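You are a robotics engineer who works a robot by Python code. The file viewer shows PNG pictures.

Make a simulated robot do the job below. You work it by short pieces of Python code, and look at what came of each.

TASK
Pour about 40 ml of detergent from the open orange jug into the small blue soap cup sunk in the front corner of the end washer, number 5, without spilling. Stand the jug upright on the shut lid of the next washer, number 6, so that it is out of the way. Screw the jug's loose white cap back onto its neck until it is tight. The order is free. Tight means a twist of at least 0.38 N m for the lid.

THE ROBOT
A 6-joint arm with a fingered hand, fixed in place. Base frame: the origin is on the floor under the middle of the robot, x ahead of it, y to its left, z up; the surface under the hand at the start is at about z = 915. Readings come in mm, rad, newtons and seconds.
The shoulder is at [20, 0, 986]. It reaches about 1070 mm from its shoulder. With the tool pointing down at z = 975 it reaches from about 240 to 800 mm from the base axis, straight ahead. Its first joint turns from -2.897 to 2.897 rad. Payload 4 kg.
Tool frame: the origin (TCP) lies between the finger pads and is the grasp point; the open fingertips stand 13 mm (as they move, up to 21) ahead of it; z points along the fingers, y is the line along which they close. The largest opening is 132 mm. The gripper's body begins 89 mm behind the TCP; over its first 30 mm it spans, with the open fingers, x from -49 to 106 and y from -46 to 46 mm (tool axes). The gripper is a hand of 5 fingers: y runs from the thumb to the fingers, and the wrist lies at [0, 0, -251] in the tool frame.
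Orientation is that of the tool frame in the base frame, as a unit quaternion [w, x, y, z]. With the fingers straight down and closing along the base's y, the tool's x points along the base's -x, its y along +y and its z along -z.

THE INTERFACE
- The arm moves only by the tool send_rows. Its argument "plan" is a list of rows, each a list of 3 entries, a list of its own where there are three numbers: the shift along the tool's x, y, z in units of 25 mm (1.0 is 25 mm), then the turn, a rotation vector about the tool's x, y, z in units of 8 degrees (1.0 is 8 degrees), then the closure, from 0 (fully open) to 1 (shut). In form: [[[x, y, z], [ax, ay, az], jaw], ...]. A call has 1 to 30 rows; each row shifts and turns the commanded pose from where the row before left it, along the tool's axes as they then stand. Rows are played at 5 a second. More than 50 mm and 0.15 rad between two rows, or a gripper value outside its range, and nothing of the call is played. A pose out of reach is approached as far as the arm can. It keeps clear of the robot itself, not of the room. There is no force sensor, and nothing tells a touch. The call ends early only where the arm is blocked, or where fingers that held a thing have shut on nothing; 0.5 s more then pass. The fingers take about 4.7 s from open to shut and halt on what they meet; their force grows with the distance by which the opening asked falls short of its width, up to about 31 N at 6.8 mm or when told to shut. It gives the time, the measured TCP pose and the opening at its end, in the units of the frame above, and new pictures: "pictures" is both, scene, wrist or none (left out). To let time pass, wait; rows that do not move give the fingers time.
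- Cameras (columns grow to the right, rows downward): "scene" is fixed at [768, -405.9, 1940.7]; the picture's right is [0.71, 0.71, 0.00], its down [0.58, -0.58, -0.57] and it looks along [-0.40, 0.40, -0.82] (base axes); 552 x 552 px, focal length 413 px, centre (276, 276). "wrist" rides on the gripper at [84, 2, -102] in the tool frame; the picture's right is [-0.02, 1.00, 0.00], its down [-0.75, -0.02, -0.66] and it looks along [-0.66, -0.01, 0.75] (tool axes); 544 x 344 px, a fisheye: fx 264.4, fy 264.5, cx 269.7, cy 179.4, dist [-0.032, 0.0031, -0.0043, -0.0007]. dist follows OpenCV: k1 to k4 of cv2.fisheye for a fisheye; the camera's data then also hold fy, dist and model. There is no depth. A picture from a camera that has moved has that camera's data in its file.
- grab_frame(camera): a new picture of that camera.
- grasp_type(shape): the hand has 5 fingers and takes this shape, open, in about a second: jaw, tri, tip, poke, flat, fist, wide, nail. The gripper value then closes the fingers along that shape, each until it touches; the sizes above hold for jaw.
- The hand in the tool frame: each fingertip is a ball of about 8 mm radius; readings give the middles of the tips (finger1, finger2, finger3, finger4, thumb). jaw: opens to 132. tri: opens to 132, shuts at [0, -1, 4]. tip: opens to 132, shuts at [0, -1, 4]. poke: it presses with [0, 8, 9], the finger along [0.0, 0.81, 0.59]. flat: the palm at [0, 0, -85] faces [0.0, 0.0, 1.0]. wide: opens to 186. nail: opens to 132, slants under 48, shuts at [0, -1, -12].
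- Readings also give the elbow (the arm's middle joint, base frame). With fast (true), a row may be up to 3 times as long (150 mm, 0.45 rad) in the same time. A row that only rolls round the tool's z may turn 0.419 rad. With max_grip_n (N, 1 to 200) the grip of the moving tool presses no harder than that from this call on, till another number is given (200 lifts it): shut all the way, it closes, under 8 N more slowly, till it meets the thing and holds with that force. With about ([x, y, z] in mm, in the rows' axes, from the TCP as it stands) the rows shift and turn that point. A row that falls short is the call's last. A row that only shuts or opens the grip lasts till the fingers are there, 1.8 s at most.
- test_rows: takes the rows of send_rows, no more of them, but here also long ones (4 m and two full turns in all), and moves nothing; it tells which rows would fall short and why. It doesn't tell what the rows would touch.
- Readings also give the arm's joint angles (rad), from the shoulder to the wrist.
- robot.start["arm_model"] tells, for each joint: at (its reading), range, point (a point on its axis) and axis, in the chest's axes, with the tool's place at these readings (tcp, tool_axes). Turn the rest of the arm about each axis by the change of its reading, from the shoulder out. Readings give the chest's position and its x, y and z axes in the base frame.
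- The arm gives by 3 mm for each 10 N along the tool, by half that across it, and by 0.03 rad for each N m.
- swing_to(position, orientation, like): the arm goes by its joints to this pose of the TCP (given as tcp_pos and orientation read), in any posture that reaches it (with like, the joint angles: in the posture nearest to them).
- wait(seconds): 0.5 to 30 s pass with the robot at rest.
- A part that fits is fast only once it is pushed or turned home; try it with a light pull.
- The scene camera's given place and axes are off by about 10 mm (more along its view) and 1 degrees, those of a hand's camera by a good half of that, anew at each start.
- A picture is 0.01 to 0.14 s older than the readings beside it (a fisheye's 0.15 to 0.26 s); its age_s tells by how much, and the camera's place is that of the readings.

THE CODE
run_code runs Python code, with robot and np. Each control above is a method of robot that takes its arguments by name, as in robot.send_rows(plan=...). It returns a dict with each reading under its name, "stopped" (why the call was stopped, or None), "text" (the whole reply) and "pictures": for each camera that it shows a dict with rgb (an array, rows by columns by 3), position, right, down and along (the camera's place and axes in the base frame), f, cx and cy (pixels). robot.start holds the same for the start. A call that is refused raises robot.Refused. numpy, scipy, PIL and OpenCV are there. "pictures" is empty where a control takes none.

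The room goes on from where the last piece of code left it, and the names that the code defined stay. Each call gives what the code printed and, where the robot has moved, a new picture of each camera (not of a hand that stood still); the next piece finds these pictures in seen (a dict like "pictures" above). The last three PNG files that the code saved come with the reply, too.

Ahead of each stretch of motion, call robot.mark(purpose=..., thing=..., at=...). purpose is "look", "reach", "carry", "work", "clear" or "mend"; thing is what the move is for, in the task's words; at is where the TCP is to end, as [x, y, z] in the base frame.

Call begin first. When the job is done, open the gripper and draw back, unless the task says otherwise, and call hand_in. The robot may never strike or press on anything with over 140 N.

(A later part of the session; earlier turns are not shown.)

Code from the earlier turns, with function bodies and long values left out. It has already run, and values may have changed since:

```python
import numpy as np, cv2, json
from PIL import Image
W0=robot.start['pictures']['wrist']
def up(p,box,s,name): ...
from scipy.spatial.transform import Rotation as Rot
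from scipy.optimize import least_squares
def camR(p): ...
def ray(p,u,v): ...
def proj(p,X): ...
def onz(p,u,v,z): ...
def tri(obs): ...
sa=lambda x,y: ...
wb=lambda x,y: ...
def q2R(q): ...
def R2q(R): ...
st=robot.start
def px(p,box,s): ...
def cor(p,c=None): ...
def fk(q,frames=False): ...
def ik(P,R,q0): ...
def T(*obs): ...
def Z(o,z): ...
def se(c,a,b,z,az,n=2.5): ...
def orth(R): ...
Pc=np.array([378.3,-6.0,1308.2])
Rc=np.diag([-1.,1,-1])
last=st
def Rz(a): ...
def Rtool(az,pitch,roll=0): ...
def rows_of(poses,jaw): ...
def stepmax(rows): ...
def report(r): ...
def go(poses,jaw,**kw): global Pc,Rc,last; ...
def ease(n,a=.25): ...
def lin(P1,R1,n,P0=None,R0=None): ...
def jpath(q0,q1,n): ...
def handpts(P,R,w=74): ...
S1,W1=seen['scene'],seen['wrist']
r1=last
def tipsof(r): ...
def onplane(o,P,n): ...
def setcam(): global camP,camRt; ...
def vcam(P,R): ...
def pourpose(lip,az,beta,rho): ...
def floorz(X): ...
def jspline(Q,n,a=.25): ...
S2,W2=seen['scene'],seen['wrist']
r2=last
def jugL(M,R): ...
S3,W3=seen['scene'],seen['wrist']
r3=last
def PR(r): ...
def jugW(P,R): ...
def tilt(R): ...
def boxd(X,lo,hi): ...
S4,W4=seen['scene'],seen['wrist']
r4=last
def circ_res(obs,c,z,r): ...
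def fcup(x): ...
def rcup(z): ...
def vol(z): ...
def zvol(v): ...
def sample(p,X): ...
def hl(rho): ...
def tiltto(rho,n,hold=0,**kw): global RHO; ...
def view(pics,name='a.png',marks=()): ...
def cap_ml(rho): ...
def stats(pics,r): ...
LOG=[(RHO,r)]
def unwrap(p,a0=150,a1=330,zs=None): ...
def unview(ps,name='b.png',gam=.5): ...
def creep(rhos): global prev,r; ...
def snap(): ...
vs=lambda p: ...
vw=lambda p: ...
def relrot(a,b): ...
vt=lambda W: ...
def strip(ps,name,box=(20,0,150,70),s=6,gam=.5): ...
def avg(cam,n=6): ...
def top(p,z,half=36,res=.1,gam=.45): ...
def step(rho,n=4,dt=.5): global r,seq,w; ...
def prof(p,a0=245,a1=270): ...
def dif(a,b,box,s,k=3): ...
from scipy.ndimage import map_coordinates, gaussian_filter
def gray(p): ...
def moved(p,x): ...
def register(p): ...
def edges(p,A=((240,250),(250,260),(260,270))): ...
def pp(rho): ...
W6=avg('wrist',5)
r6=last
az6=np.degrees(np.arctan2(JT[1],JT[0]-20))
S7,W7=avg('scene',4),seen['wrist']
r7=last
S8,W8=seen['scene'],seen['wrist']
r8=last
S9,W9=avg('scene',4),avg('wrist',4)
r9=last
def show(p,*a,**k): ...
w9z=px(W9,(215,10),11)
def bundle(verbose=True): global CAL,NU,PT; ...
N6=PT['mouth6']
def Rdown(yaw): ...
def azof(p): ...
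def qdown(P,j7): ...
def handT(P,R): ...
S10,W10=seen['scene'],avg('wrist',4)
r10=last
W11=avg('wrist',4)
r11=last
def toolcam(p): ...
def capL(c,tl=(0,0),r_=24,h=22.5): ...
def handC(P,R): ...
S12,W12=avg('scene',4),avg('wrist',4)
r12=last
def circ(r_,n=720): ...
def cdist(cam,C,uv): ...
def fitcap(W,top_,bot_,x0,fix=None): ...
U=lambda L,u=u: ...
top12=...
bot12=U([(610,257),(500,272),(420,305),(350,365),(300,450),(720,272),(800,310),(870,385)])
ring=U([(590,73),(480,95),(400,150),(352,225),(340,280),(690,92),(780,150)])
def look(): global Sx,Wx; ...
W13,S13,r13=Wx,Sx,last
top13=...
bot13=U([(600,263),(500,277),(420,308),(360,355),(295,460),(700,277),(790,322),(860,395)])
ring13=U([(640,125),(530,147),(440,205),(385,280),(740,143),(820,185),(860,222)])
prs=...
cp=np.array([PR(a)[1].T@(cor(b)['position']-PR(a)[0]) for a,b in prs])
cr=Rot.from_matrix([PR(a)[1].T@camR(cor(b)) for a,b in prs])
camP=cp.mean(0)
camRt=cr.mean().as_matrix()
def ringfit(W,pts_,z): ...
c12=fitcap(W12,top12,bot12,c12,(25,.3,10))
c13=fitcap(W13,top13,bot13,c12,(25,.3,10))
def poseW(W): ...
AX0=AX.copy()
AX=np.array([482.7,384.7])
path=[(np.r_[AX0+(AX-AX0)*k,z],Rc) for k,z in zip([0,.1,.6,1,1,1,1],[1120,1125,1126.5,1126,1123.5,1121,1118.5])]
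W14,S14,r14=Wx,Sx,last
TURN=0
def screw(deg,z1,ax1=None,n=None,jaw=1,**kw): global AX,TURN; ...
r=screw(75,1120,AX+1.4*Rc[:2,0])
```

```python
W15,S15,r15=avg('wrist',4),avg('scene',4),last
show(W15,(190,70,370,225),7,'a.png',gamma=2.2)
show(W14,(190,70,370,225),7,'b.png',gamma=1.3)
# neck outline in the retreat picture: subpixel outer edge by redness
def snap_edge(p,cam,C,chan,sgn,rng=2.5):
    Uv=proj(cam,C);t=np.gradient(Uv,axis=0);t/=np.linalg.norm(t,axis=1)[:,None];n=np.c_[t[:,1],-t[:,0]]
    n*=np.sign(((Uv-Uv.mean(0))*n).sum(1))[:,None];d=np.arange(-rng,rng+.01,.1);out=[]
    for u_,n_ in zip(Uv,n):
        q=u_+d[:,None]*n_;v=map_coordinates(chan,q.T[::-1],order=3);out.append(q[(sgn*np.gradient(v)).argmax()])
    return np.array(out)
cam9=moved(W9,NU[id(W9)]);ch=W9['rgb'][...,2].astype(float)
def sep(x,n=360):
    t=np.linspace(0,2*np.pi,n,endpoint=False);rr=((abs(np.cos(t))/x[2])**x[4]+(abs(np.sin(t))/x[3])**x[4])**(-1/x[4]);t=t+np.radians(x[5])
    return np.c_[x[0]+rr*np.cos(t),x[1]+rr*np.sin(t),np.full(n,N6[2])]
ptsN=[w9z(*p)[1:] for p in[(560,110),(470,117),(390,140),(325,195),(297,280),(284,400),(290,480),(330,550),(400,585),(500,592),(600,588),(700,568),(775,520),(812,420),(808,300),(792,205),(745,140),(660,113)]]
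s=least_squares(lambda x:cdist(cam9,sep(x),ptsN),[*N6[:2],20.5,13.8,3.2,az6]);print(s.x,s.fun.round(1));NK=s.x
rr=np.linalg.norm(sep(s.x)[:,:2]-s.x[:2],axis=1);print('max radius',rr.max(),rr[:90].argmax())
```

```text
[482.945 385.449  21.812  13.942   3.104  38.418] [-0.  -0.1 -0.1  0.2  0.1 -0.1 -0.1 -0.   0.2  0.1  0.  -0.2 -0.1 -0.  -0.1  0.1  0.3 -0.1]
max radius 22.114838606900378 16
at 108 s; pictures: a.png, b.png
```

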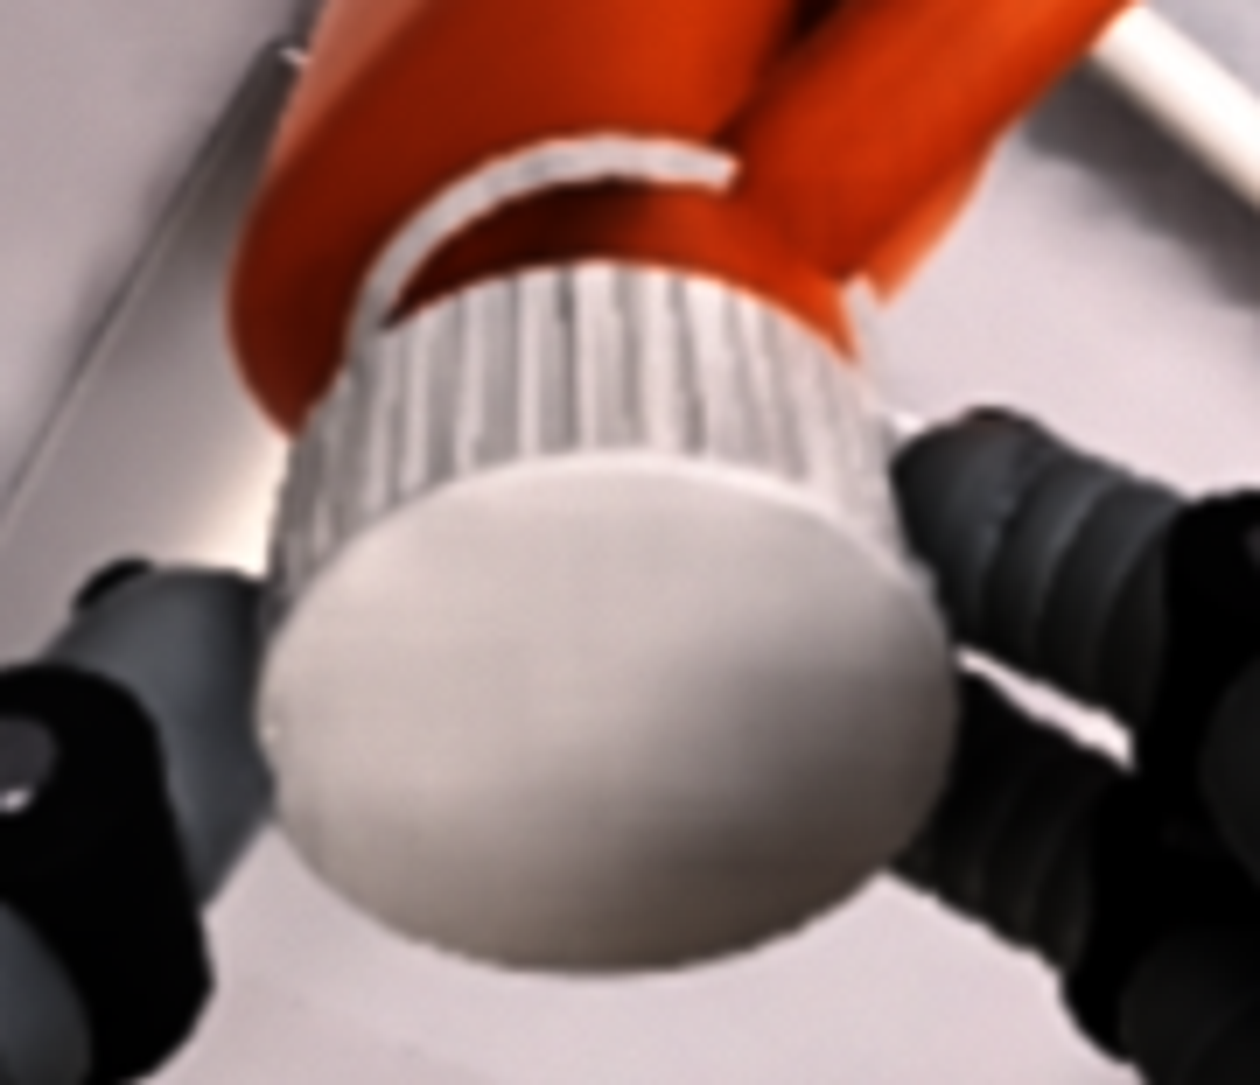

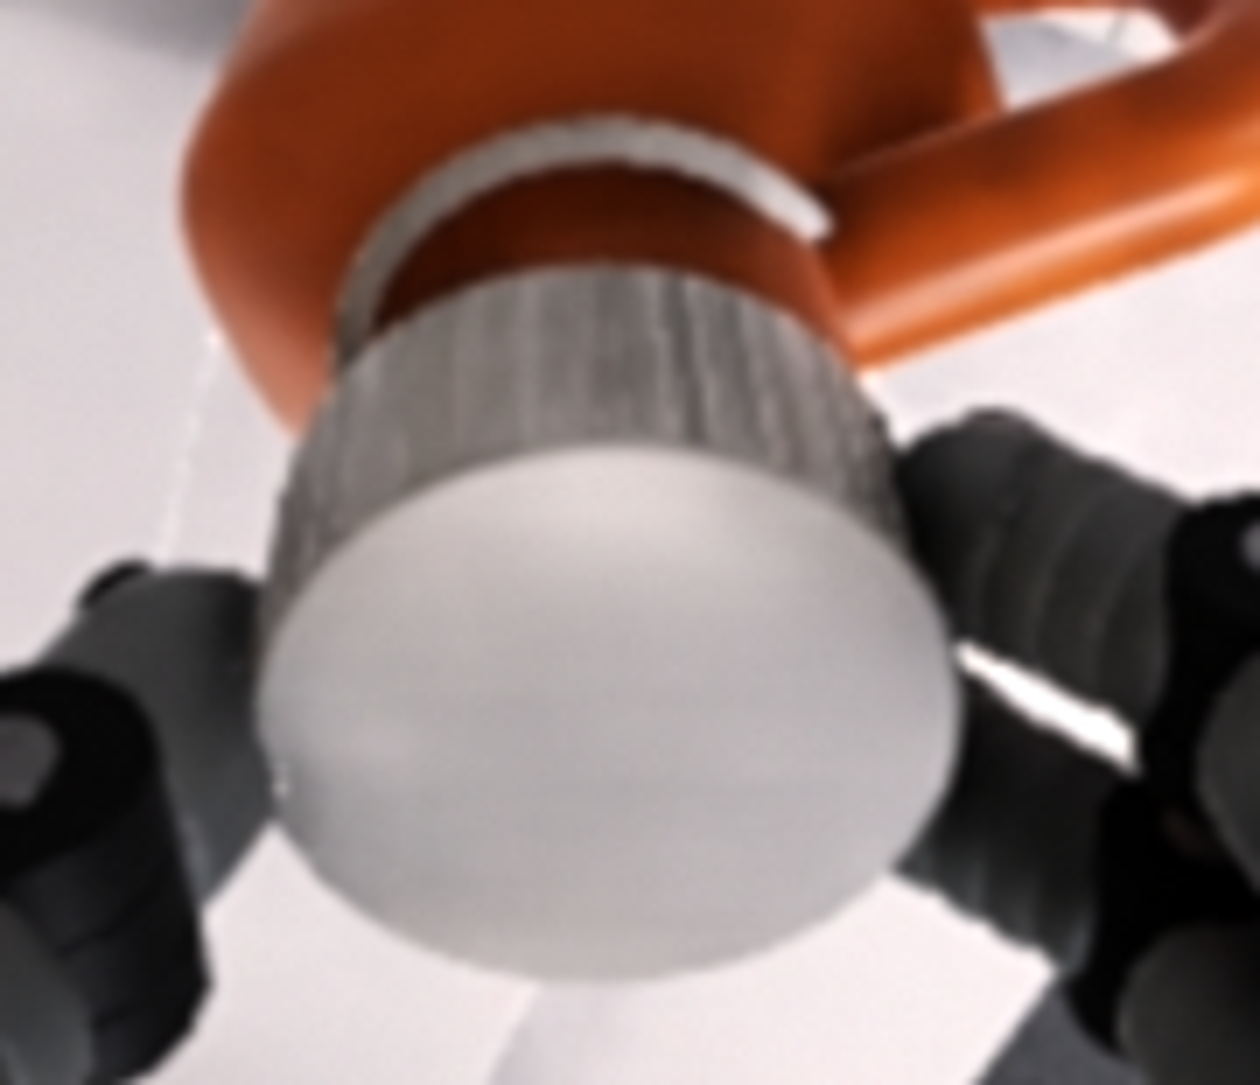

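```python
top14=U([(610,443),(480,467),(385,517),(295,608),(258,720),(292,835),(395,928),(500,971),(603,983),(750,958),(885,876),(945,785),(962,705),(925,595),(852,520),(745,463)])
bot14=U([(605,262),(500,276),(420,308),(350,365),(298,455),(710,277),(800,320),(865,388)])
ring14=U([(610,113),(500,135),(410,192),(355,265),(335,340),(710,130),(790,172),(830,212)])
top15=U([(605,450),(480,470),(385,520),(295,607),(257,715),(290,828),(395,920),(500,964),(600,974),(750,950),(880,872),(942,782),(958,705),(920,597),(850,527),(745,472)])
bot15=U([(600,259),(500,273),(420,308),(345,370),(292,460),(705,274),(795,318),(852,368)])
ring15=U([(612,132),(500,155),(415,210),(365,283),(348,340),(700,146),(735,160),(870,285)])
c14=fitcap(W14,top14,bot14,c12,(25.3,.2,10));c15=fitcap(W15,top15,bot15,c12,(25.3,.2,10))
for c,Wq,rg in((c12,W12,ring),(c13,W13,ring13),(c14,W14,ring14),(c15,W15,ring15)):
    b=capL(c[:3],c[3:5],*c[5:])[1][:-1].mean(0);z0=60 if Wq is W12 else 43
    print('bottom',b.round(2),'ring',[(z,ringfit(Wq,rg,z).round(2).tolist()) for z in(z0,z0+4)])
# ring size and depth below the mouth, from the retreat picture
rg9=[w9z(*p)[1:] for p in[(157,670),(175,770),(240,860),(320,905),(420,932),(710,920),(820,878),(910,805),(955,720),(968,630)]]
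s=least_squares(lambda x:cdist(cam9,circ(x[0])+[NK[0],NK[1],x[1]],rg9),[23.8,1080]);print(s.x,s.fun.round(1))
```

```text
[ 1.01 -0.23 -3.76  1.11  0.92 23.89 25.31] [0.46 0.08 0.56 0.32 0.27 0.14 0.19] [-1.4 -0.7  0.8  1.   0.1  0.6  1.2  0.1 -0.4 -0.7 -0.7 -0.  -0.5  1.1  1.5 -0.5  0.7  0.4 -0.6 -0.9 -1.3  0.3 -0.3 -0.2 -0.   0.1  0.1]
[ 0.42 -0.45 -2.97  0.75  2.35 23.93 25.25] [0.46 0.08 0.56 0.32 0.27 0.14 0.18] [-1.3 -1.3  0.8  0.9  0.1  0.7  1.7 -0.1 -0.1 -0.8 -0.6 -0.4 -0.8  0.9  1.4  0.   0.2  0.1  0.2 -0.2 -2.4  0.2  0.5 -0.3  0.2 -0.2  0.2]
bottom [ 1.45 -0.56 22.49] ring [(60, [1.97, -0.88, 23.92]), (64, [-0.06, -0.88, 24.53])]
bottom [ 1.55 -1.   20.46] ring [(43, [3.24, 3.34, 23.86]), (47, [1.01, 3.45, 24.53])]
bottom [ 1.42 -0.72 21.54] ring [(43, [4.34, 0.72, 23.91]), (47, [2.14, 0.76, 24.59])]
bottom [ 1.46 -0.78 22.26] ring [(43, [2.82, 1.21, 23.7]), (47, [0.58, 1.26, 24.37])]
[  24.441 1080.055] [ 0.7  0.7  1.1  0.7 -0.  -0.5 -0.3 -0.6 -1.1 -0.6]
at 108 s; pictures: none, as the robot has not moved
```

```python
hd=Rc@np.array([.8,.6,0]);cr_=Rc@np.array([-.6,.8,0]);print('handle dir',np.degrees(np.arctan2(hd[1],hd[0])))
cb=np.array([1.4,-.7,22.3]);Rl=Rc.copy();B0=np.r_[AX,0]+Rl@cb
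axis=np.cross(hd,[0,0,1])   # positive turn lifts the handle end
def cpose(a,c,z,t):
    R=Rot.from_rotvec(axis*np.radians(t)).as_matrix()@Rl;return B0+a*hd+c*cr_+[0,0,z]-R@cb,R
K=[(.3,0,1122.5,.8),(.5,0,1123.6,2),(.7,.5,1123.5,3.2),(1.2,1.1,1123.3,4.2),(2.2,1.4,1123.3,4.5),(3.2,1.4,1123.3,4.5),(3.5,1.4,1123.1,4.2),(3.5,1.4,1122.5,3.2),(3.5,1.4,1121.7,2.1),(3.4,1.4,1120.7,1),(3,1.4,1119.3,.2),(2.6,1.4,1117.5,0),(2.4,1.4,1116.5,0)]
path=[cpose(*k) for k in K]
print((Rot.from_rotvec(axis*.1).apply(hd))[2],ik(*path[5],last['joint angles']))
t=robot.test_rows(plan=rows_of(path,1))['text'];print(t)
assert t.startswith('every row')
robot.mark(purpose='mend',thing='white cap, over the rim of the neck',at=path[-1][0].round().tolist())
r=go(path,1);AX=Pc[:2].copy();print(r['fingertips']);look()
```

```text
handle dir 178.3385327732797
0.09983341664682814 (array([-0.597,  0.529,  0.   ,  1.124, -0.649,  1.522, -0.94 ]), np.float64(9.048027724142477))
every row is in reach
fingertips at the last pose, as now bent (base frame): [[407.0, 429.0, 1112.0], [456.0, 400.0, 1112.0], [476.0, 413.0, 1111.0], [465.0, 469.0, 1112.0], [498.0, 361.0, 1114.0]]
t 110.5 stop None P [ 481.8  382.7 1122.1] dP [ 1.  -2.2  5.6] dR(base) [ 0.003 -0.024 -0.005] w 40.3 q [-0.714, 0.454, 0.0, 1.237, 0.103, 1.428, -1.567]
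[[35.0, 77.9, 4.1], [12.1, 26.4, 3.5], [-12.2, 24.9, 4.0], [-35.2, 78.0, 3.3], [0.3, -29.8, 1.4]]
at 111 s; pictures: scene, wrist, a.png, b.png
```

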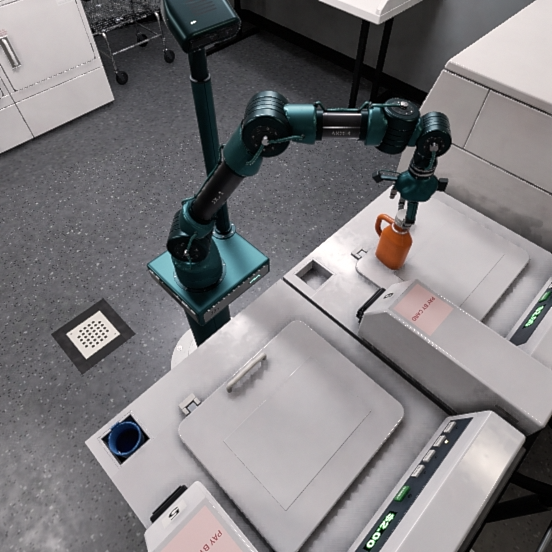

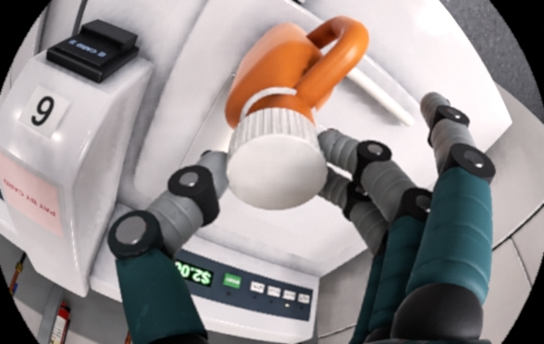

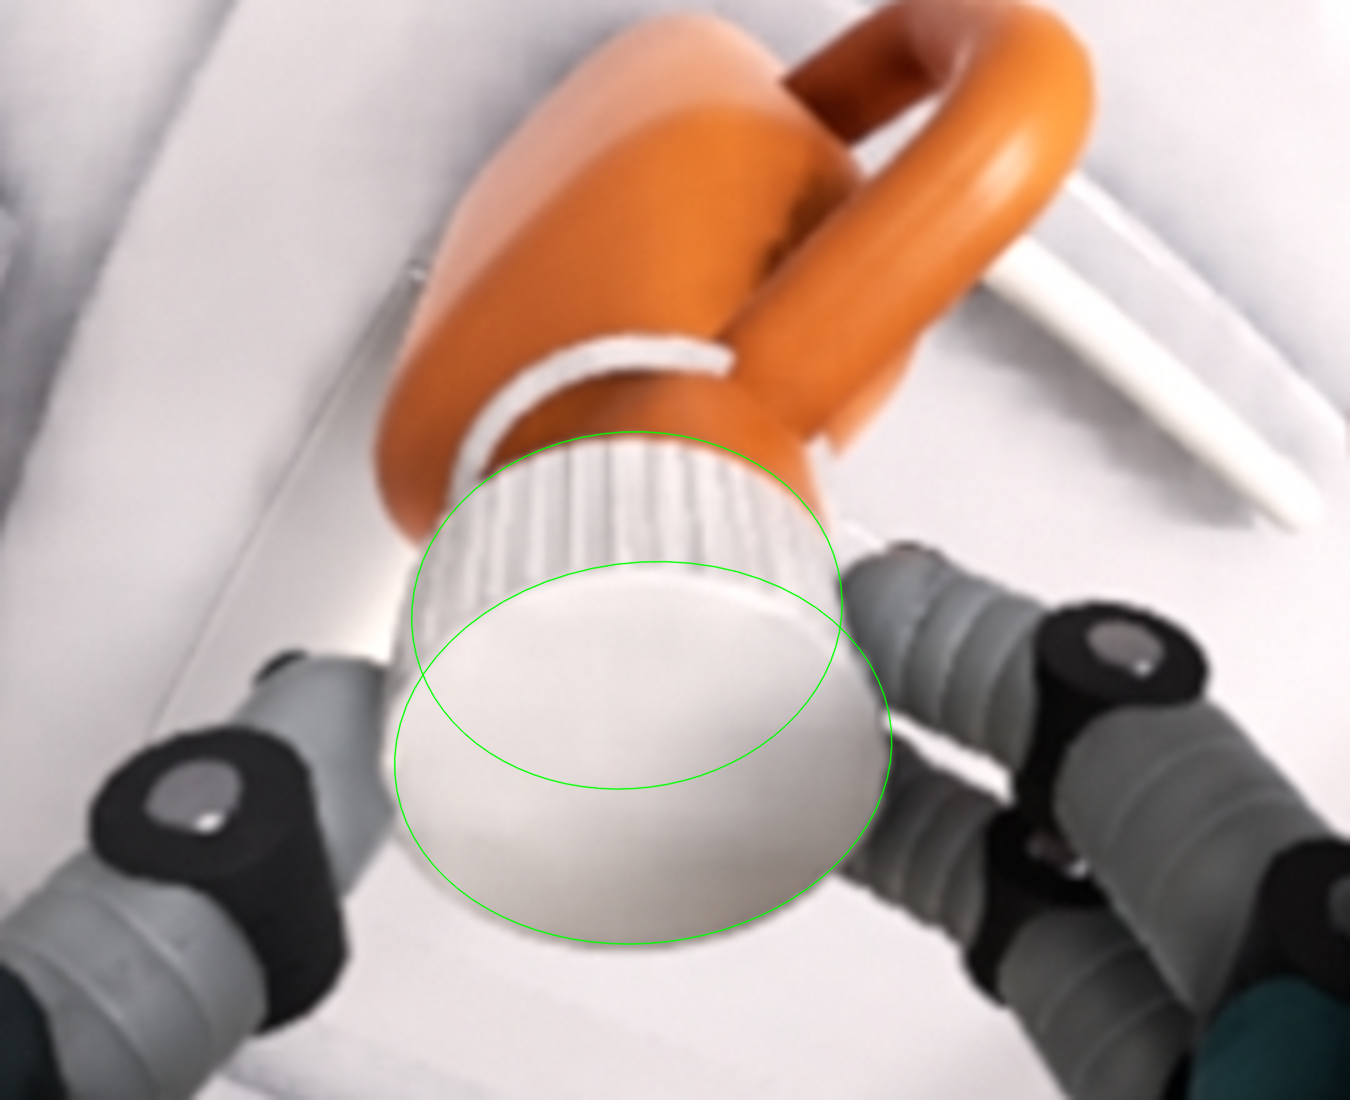

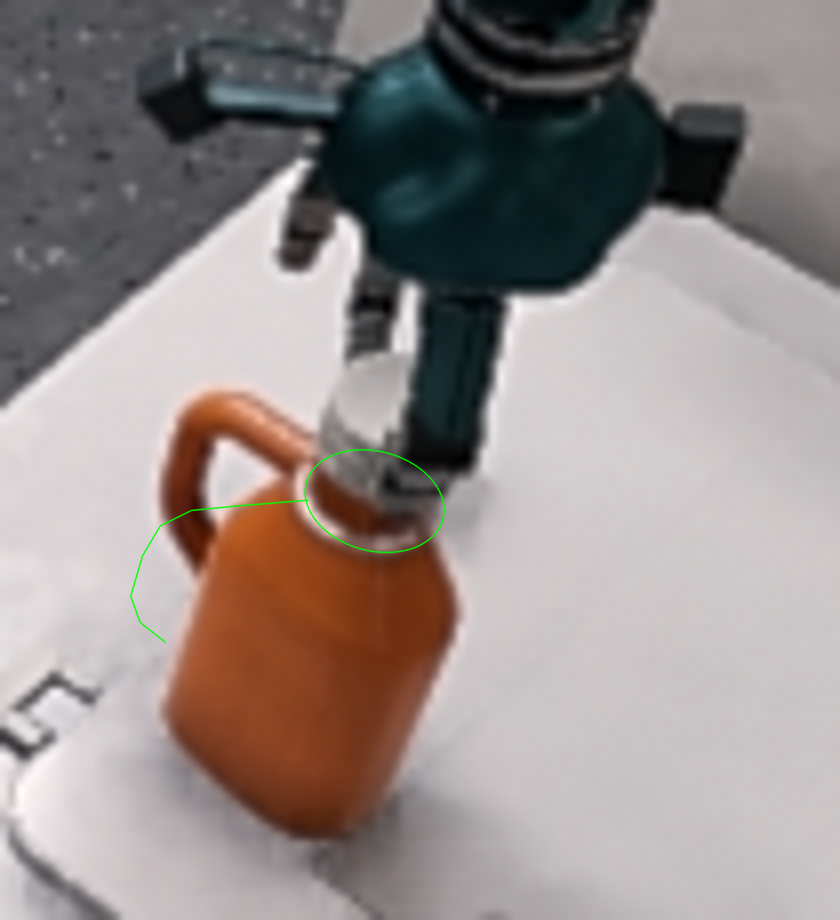

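```python
print(r['text']);W16,S16,r16=avg('wrist',4),Sx,last
t=robot.test_rows(plan=[[[0,0,0],[0,0,0],1]]);print(t['text']);print(tipsof(r16).round(1).tolist());print((Pc+np.array(r16['fingertips'])@Rc.T).round(1).tolist())
t=robot.test_rows(plan=[[[0,0,12],[0,0,0],1]]);print(t['text']);P,R=PR(r16);print((tipsof(r16)+300*R[:,2]).round(1).tolist())
print(poseW(W16),fk(r16['joint angles']))
show(W16,(190,70,370,225),7,'a.png',gamma=2.2)
```

```text
clock: 110.5
tcp_pos: [481.8, 382.7, 1122.1]
orientation: [0.012, -0.3, 0.954, -0.002]
grip_width: 40.3
shape: tri
fingertips: [[35.0, 77.9, 4.1], [12.1, 26.4, 3.5], [-12.2, 24.9, 4.0], [-35.2, 78.0, 3.3], [0.3, -29.8, 1.4]]
joint angles: [-0.714, 0.454, 0.0, 1.237, 0.103, 1.428, -1.567]
elbow: [198.1, 155.9, 1378.0]
joints allow a turn about the tool's z of: [4.538, -1.396]
chest position: [0.3, -0.7, 985.7]
chest axes: [[1.0, 0.0, 0.0001], [0.0, 1.0, 0.0001], [-0.0001, -0.0001, 1.0]]
every row is in reach
fingertips at the last pose, as now bent (base frame): [[407.0, 427.0, 1110.0], [456.0, 398.0, 1111.0], [476.0, 411.0, 1112.0], [465.0, 467.0, 1111.0], [498.0, 359.0, 1114.0]]
[[408.6, 426.6, 1116.4], [456.9, 397.4, 1118.0], [477.6, 410.1, 1118.1], [466.1, 466.8, 1118.7], [498.6, 358.1, 1121.0]]
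[[407.3, 428.3, 1112.4], [455.7, 399.4, 1113.0], [476.4, 412.2, 1112.5], [464.6, 468.9, 1113.2], [497.8, 360.3, 1115.1]]
every row is in reach
fingertips at the last pose, as now bent (base frame): [[416.0, 426.0, 810.0], [465.0, 397.0, 811.0], [485.0, 410.0, 812.0], [473.0, 466.0, 811.0], [507.0, 358.0, 815.0]]
[[415.9, 427.6, 816.5], [464.1, 398.5, 818.1], [484.9, 411.1, 818.2], [473.3, 467.8, 818.8], [505.9, 359.1, 821.1]]
(array([ 483.393,  383.823, 1123.51 ]), array([[-0.82 , -0.572,  0.026],
       [-0.572,  0.82 ,  0.005],
       [-0.024, -0.011, -1.   ]])) (array([ 481.724,  383.755, 1122.906]), array([[-0.82 , -0.571,  0.026],
       [-0.571,  0.821,  0.003],
       [-0.023, -0.012, -1.   ]]))
at 111 s; pictures: scene, wrist, a.png
```

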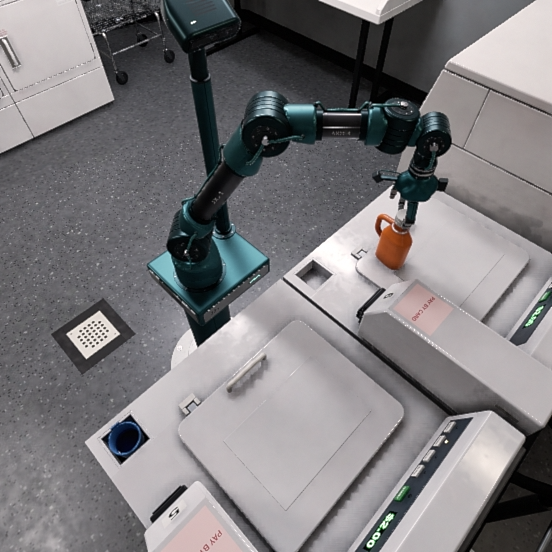

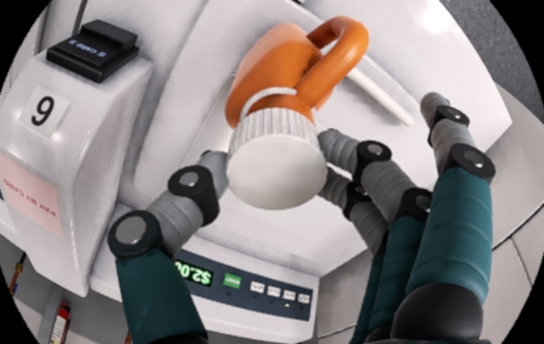

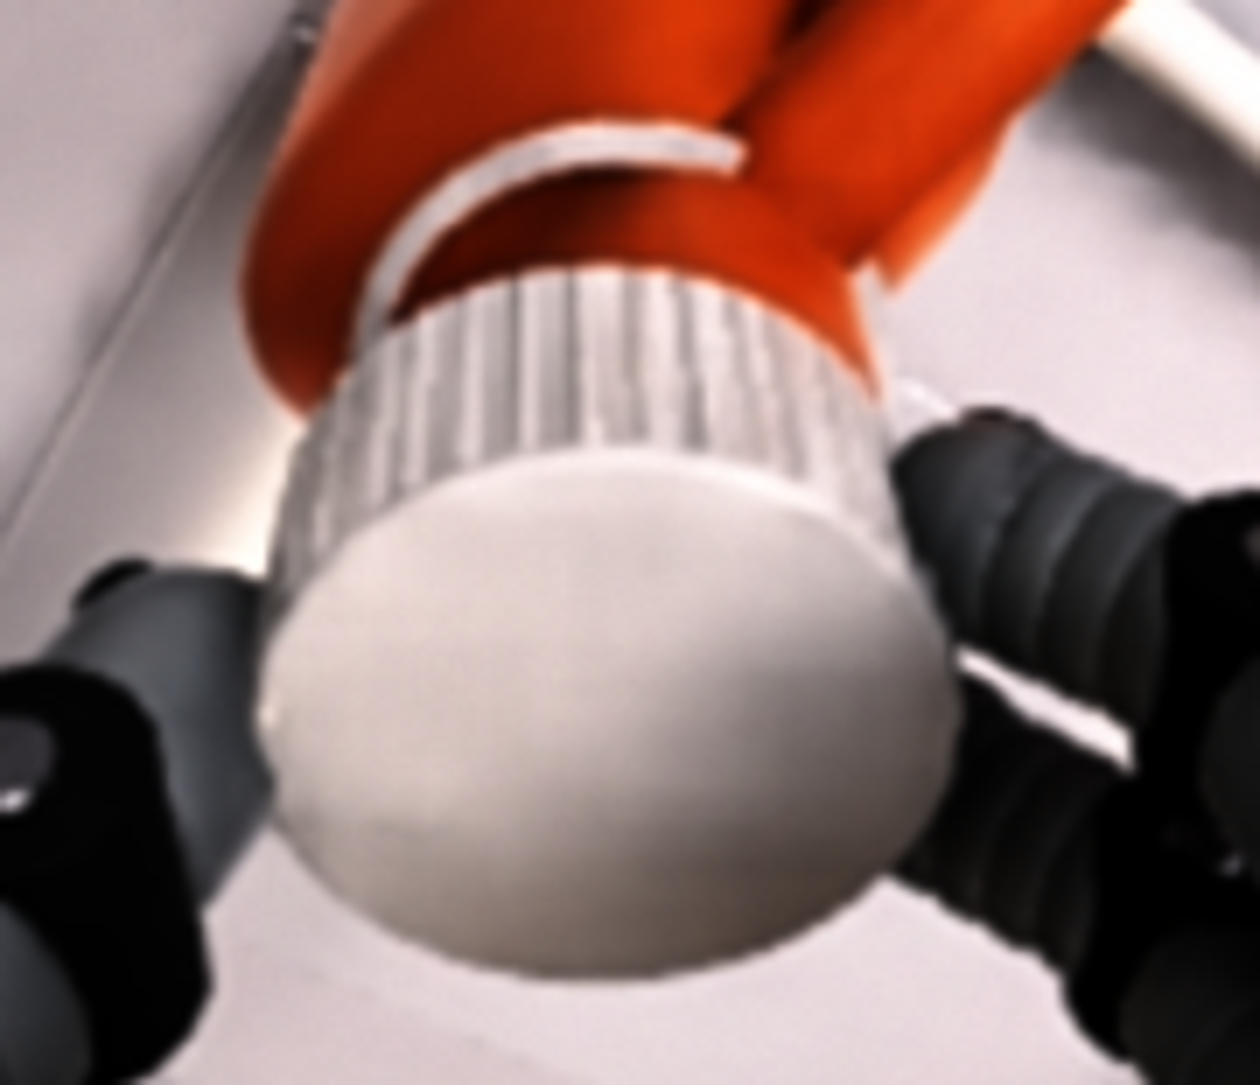

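```python
import re,ast
def resync(apply=True):
    global Pc,Rc
    F=np.array(last['fingertips']);Aa=[];Bb=[]
    for d,yaw in[((0,0,0),0),((0,0,301.3),0),((0,0,150.6),0),((11.4,7.7,400.2),0),((-9.3,-5.6,200.7),0)]:
        t=robot.test_rows(plan=[[(np.array(d)/25).tolist(),[0,0,0],1]])['text'];m=re.search(r'\(base frame\): (\[\[.*\]\])',t)
        if m and t.startswith('every'): Aa.append(F+d);Bb.append(ast.literal_eval(m.group(1)))
    Aa=np.vstack(Aa);Bb=np.vstack(Bb);R=Rot.align_vectors(Bb-Bb.mean(0),Aa-Aa.mean(0))[0].as_matrix();P=Bb.mean(0)-R@Aa.mean(0)
    print('resync',len(Aa),(P-Pc).round(2),Rot.from_matrix(R@Rc.T).as_rotvec().round(4),np.abs(P+Aa@R.T-Bb).mean().round(2))
    if apply: Pc,Rc=P,R
resync()
yaw=np.degrees(np.arctan2(Rl[1,0],Rl[0,0]));print(yaw)
ring16=U([(622,117),(510,140),(425,195),(372,270),(355,335),(710,131),(745,146),(885,280)])
P,R=poseW(W16);P=(P+PR(r16)[0]+fk(r16['joint angles'])[0])/3
for z in(43,47): x=ringfit(W16,ring16,z);print(x,P+R@np.r_[x[:2],z])
for Wq,rq,rg in((W15,r15,ring15),(W14,r14,ring14),(W13,r13,ring13)):
    P,R=poseW(Wq);P=(P+PR(rq)[0]+fk(rq['joint angles'])[0])/3
    print([(P+R@np.r_[ringfit(Wq,rg,z)[:2],z]).round(1) for z in(43,47)])
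```

```text
resync 25 [ 0.25 -1.5  -0.99] [-0.003 -0.029  0.003] 0.27
-144.79156958087628
[ 4.014  2.082 23.795] [ 478.936  383.041 1079.735]
[ 1.805  2.161 24.467] [ 480.806  384.388 1075.788]
[array([ 479.1,  382.6, 1080.5]), array([ 480.9,  384. , 1076.5])]
[array([ 483.8,  381.9, 1080.8]), array([ 483. ,  384. , 1076.8])]
[array([ 483.4,  382.2, 1078.9]), array([ 482.5,  384.2, 1074.9])]
at 111 s; pictures: scene, wrist
```

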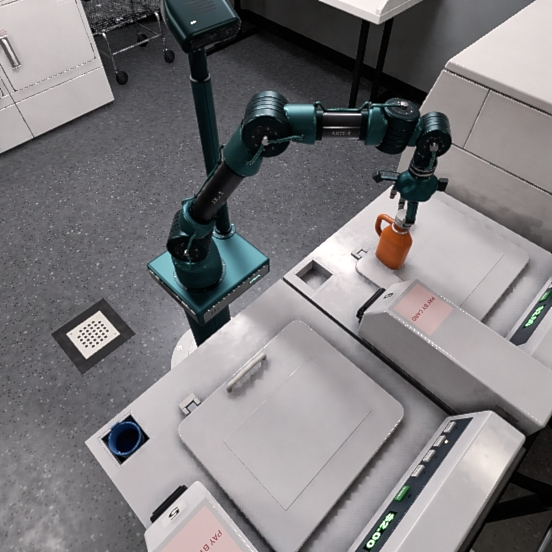

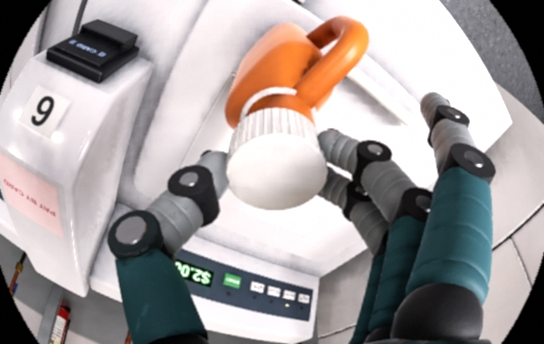

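```python
NC=np.array([480.85,384.3]);Rn=Rdown(-86);AX=NC-(Rn@cb)[:2]
P0_,R0_=Pc.copy(),Rc.copy();w_=Rot.from_matrix(R0_.T@Rn).as_rotvec()
ks=np.r_[0,0,ease(9)];zs_=[1121,1125.5,1127]+[1127]*5+[1126.5,1126,1126]
path=[(np.r_[P0_[:2]+(AX-P0_[:2])*k,z],R0_@Rot.from_rotvec(w_*k).as_matrix()) for k,z in zip(ks,zs_)]
print(stepmax(rows_of(path,1)))
robot.mark(purpose='mend',thing='white cap, centred over the neck',at=path[-1][0].round().tolist())
r=go(path,1);W17,S17,r17=avg('wrist',4),avg('scene',3),last
show(W17,(190,70,370,225),7,'a.png',gamma=1.3);show(S17,(375,190,435,250),14,'b.png',gamma=1.2)
```

```text
(np.float64(5.48878881097994), np.float64(0.15094016274466784))
t 113.1 stop None P [ 480.2  385.  1126.1] dP [ 0.1 -0.6  0.1] dR(base) [ 0.    -0.003 -0.003] w 39.8 q [-0.696, 0.466, 0.0, 1.204, -0.003, 1.468, -2.51]
at 113 s; pictures: scene, wrist, a.png, b.png
```

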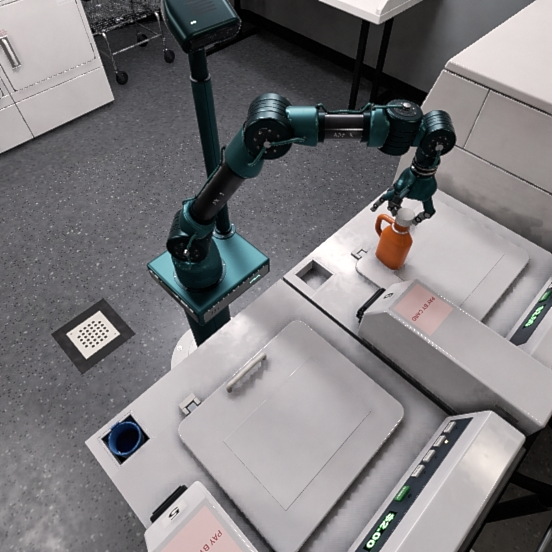

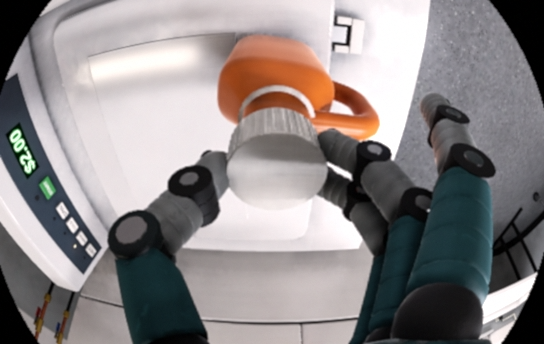

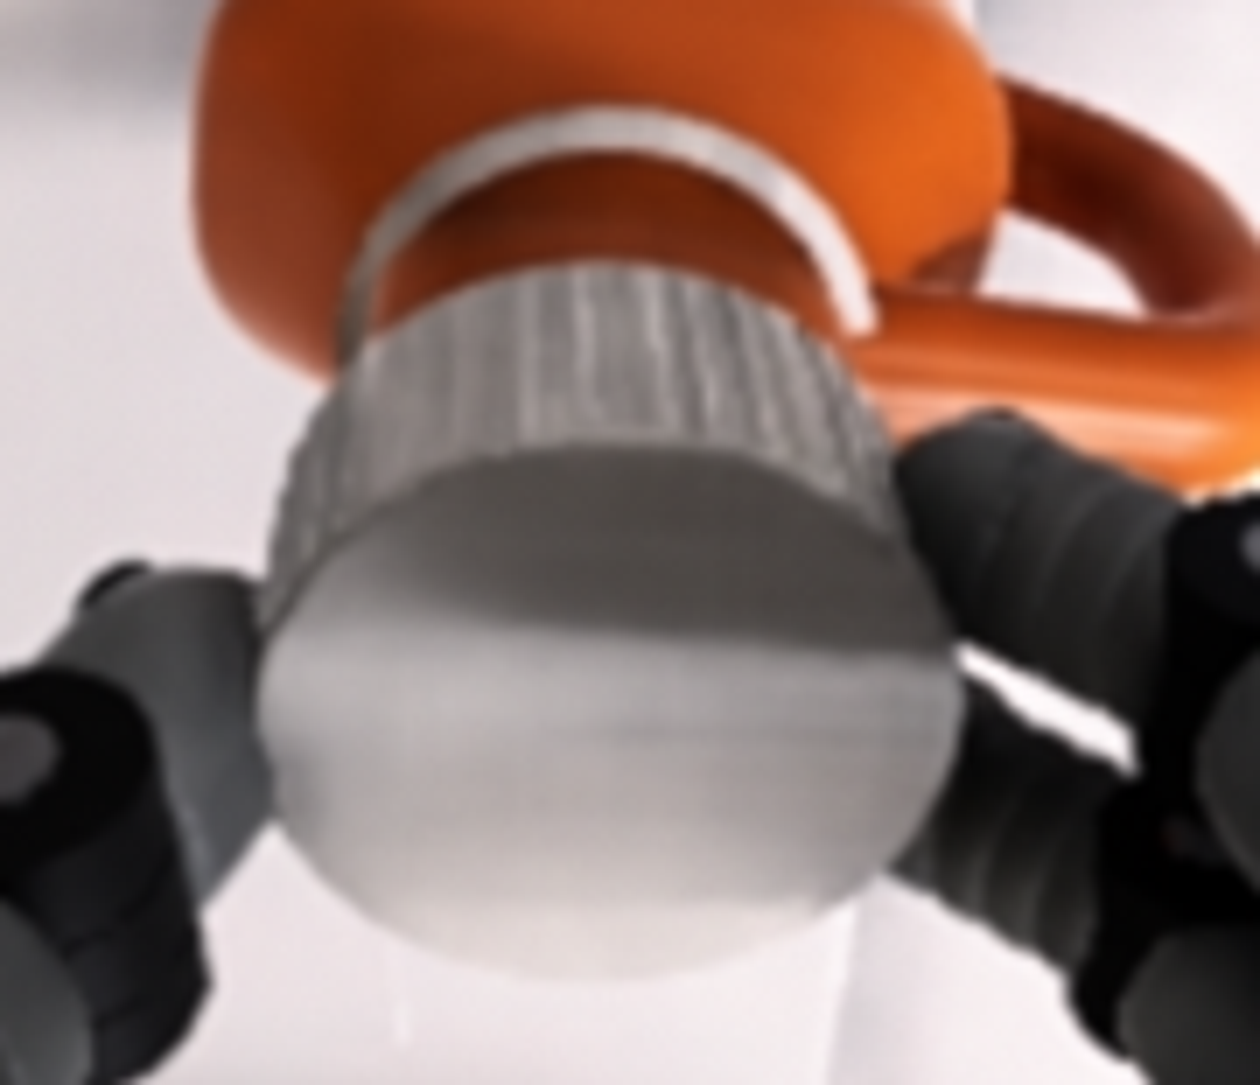

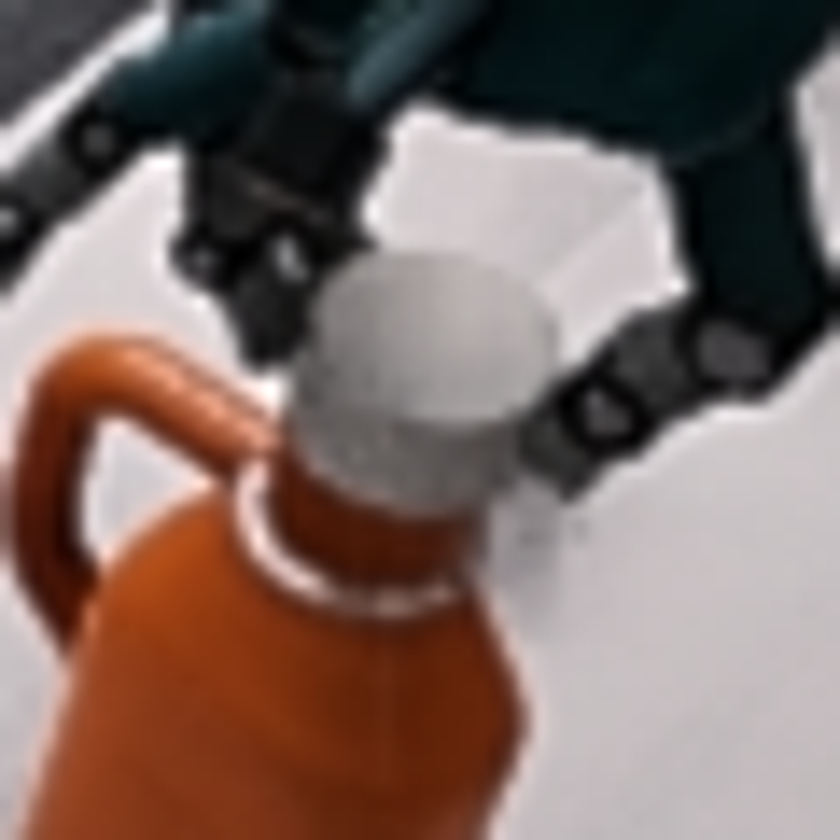

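```python
top17=U([(610,440),(480,463),(385,513),(295,603),(258,715),(292,832),(395,925),(500,969),(603,981),(750,956),(885,874),(945,783),(963,705),(926,595),(855,520),(745,460)])
bot17=U([(605,259),(500,274),(420,307),(350,363),(298,450),(710,275),(800,318),(865,386)])
ring17=U([(610,101),(500,123),(410,182),(358,255),(335,340),(710,117),(790,160),(850,230),(878,310)])
c17=fitcap(W17,top17,bot17,c12,(25.3,.2,10));print(capL(c17[:3],c17[3:5],*c17[5:])[1][:-1].mean(0))
for z in(46,48.5,51): print(z,ringfit(W17,ring17,z))
# direction of true vertical in the hand camera, from the jug's own axis: body silhouette centre vs ring centre
show(toolcam(W17),(190,20,390,160),6,'a.png',lines=[np.array([[1.4,.7,z] for z in np.arange(20,200,5)])]+[circ(24.2)+[1.4,.7,49]]+[se((1.4,.7),44,28.5,z,90+4,3.1) for z in(85,190)])
```

```text
[ 1.15 -0.25 -3.64  0.99  0.86 23.9  25.3 ] [0.46 0.08 0.56 0.32 0.27 0.14 0.19] [-1.3 -0.8  0.7  0.9  0.3  0.7  1.4  0.1 -0.4 -0.7 -0.7 -0.1 -0.9  1.2  1.6 -0.5  0.5  0.5 -0.3 -1.  -1.7  0.4 -0.2 -0.1  0.  -0.   0.1]
[ 1.527 -0.689 21.651]
46 [ 4.098  0.799 24.108]
48.5 [ 2.747  0.825 24.525]
51 [ 1.397  0.851 24.941]
at 113 s; pictures: a.png
```

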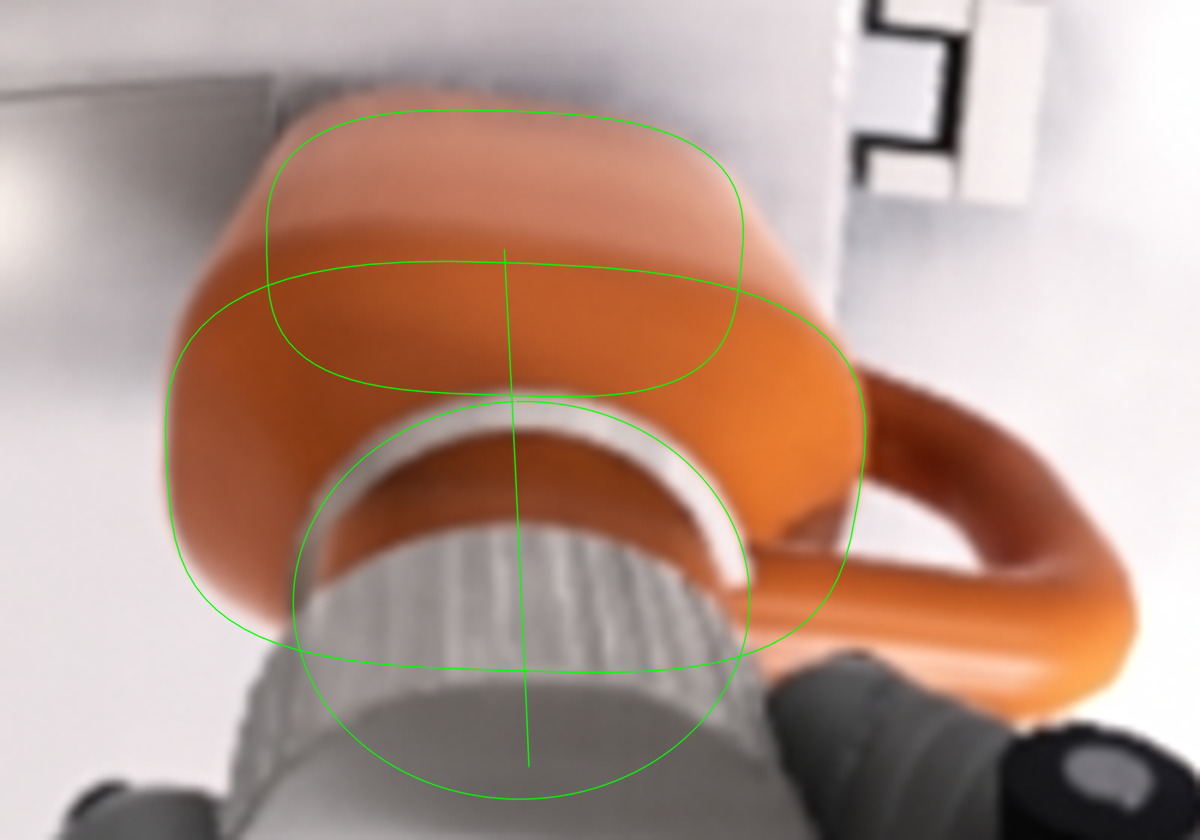

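```python
AX=AX+(Rc@np.array([.8,1.5,0]))[:2]
path=[(np.r_[AX,z],Rc) for z in[1126,1125,1123.5,1122,1120.5,1119,1117.5]]
robot.mark(purpose='carry',thing='white cap onto the neck of the jug',at=path[-1][0].round().tolist())
r=go(path,1);W18,S18,r18=avg('wrist',4),avg('scene',3),last
show(W18,(190,70,370,225),7,'a.png',gamma=1.3);show(S18,(375,190,435,250),14,'b.png',gamma=1.2)
```

```text
t 114.7 stop None P [ 477.9  384.3 1122.9] dP [-0.7 -0.4  5.4] dR(base) [ 0.004 -0.007 -0.002] w 39.8 q [-0.702, 0.457, 0.0, 1.232, 0.01, 1.443, -2.517]
at 115 s; pictures: scene, wrist, a.png, b.png
```

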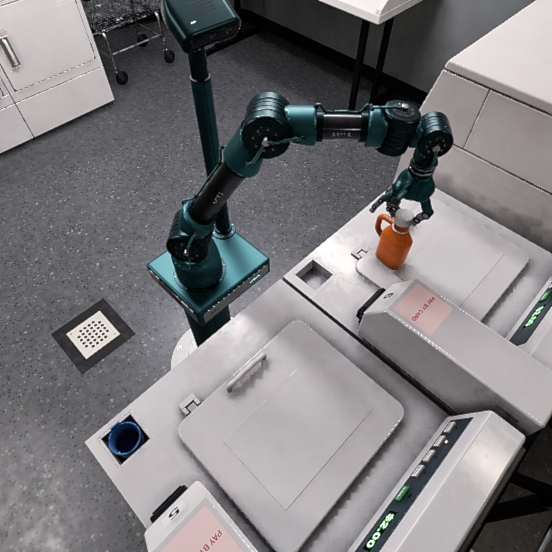

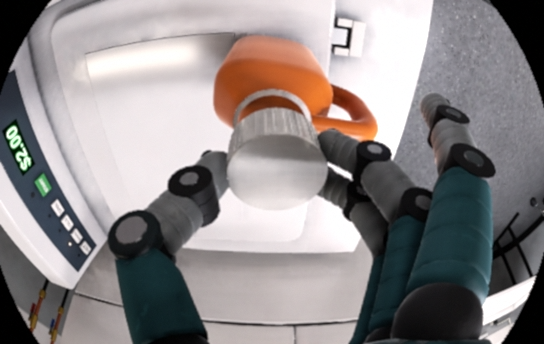

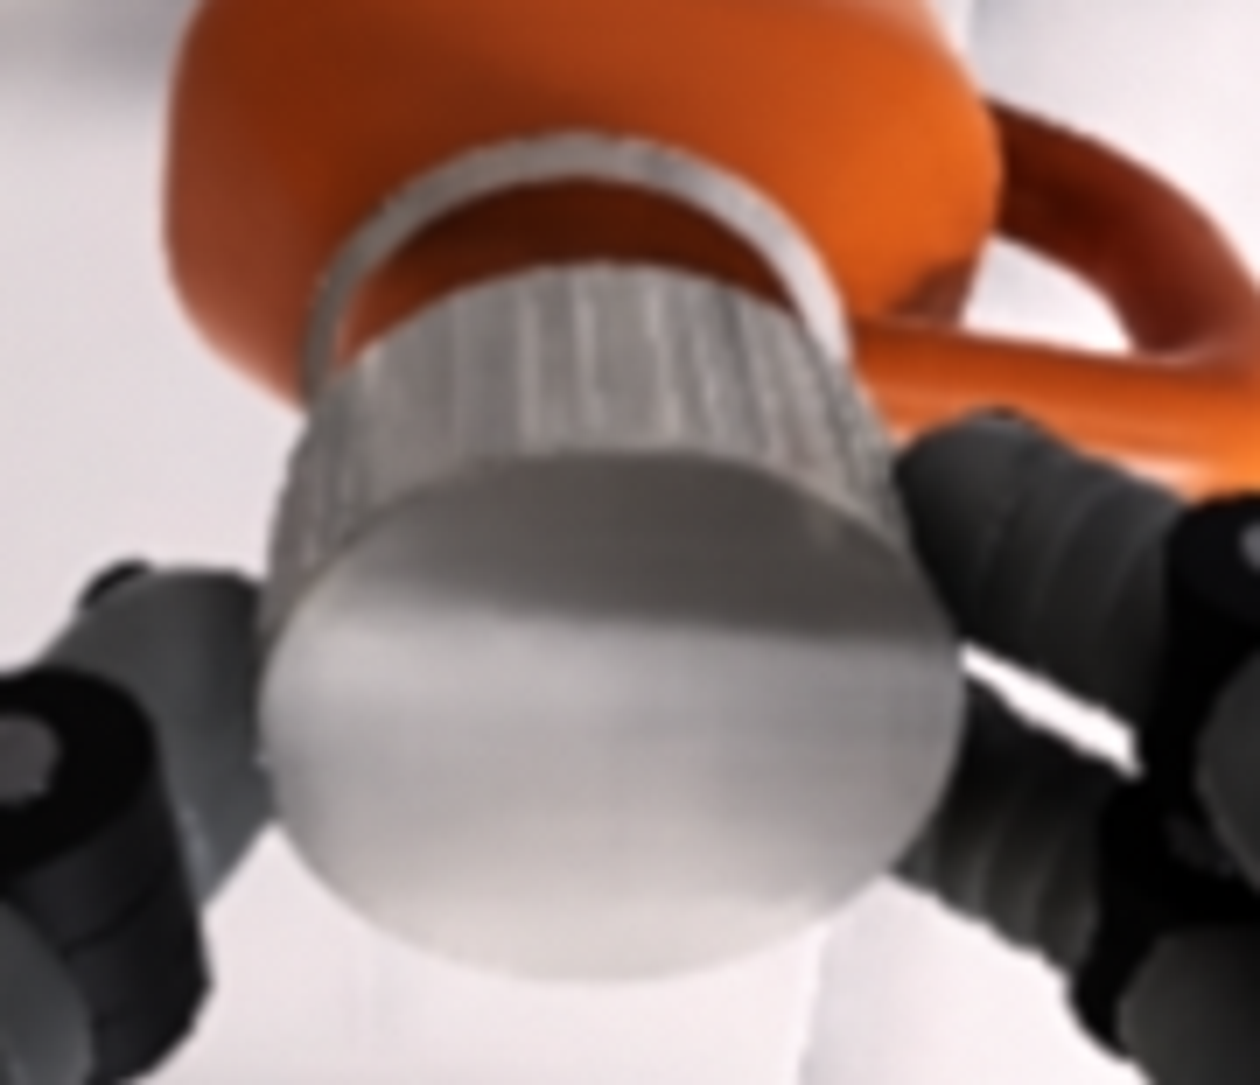

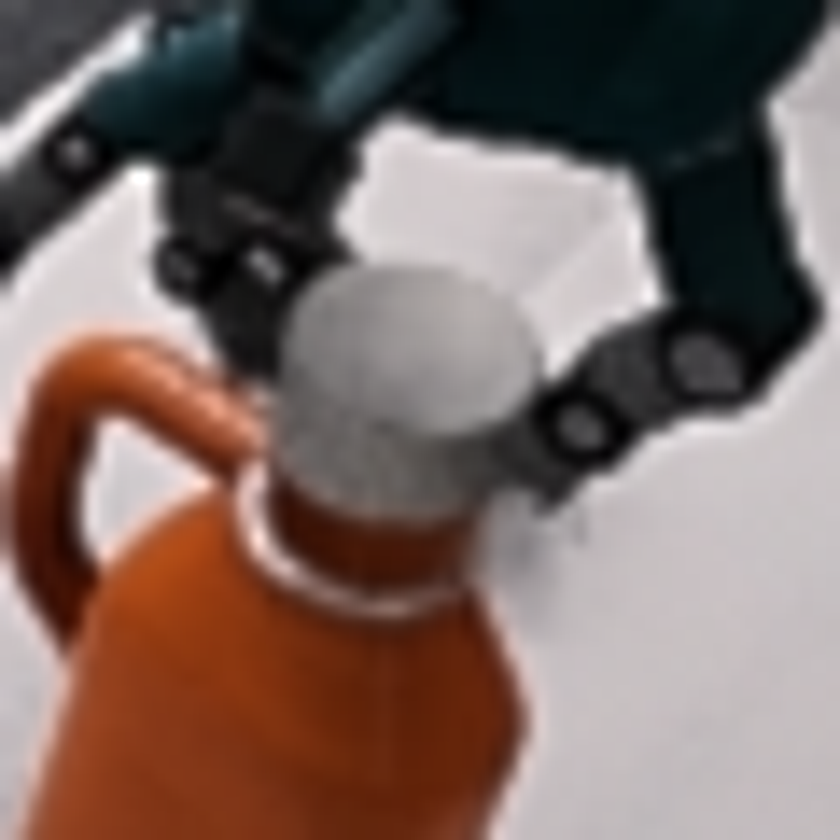

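```python
Rl=Rc.copy();cb=np.array([1.4,-.7,21.7]);B0=np.r_[AX,0]+Rl@cb
sp=np.array([np.cos(np.radians(-2)),np.sin(np.radians(-2)),0]);a_=np.radians(azof(AX));rad=np.array([np.cos(a_),np.sin(a_),0]);axis=np.cross(rad,[0,0,1]);crs=np.cross([0,0,1],sp)
def cpose(a,z,t,c=0):
    R=Rot.from_rotvec(axis*np.radians(t)).as_matrix()@Rl;return B0+a*sp+c*crs+[0,0,z]-R@cb,R
K=[(0,1122,0),(-.5,1125,1),(-1.5,1124.8,3),(-1.7,1124,5.5),(-1.7,1123.2,8),(-1.2,1122.6,10),(.3,1122.6,10),(1.8,1122.6,10)]
path=[cpose(*k) for k in K];q,e=ik(*path[-1],last['joint angles']);print(q,e);assert e<.1
robot.mark(purpose='mend',thing='white cap, hooked over the rim of the neck',at=cpose(2,1117,0)[0].round().tolist())
r=go(path,1);W19,S19,r19=avg('wrist',4),avg('scene',3),last
show(W19,(190,70,370,225),7,'a.png',gamma=1.3);show(S19,(375,190,435,250),14,'b.png',gamma=1.2)
Image.fromarray(dif(S19,S18,(360,190,440,280),9)).save('c.png')
```

```text
[-0.696  0.351  0.     1.414 -0.001  1.202 -2.515] 2.462656989152202e-13
t 116.6 stop None P [ 475.5  381.6 1123.8] dP [-2.  -0.7  1.5] dR(base) [-0.001  0.006 -0.004] w 39.8 q [-0.695, 0.349, 0.0, 1.412, -0.005, 1.21, -2.506]
at 117 s; pictures: scene, wrist, a.png, b.png, c.png
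```

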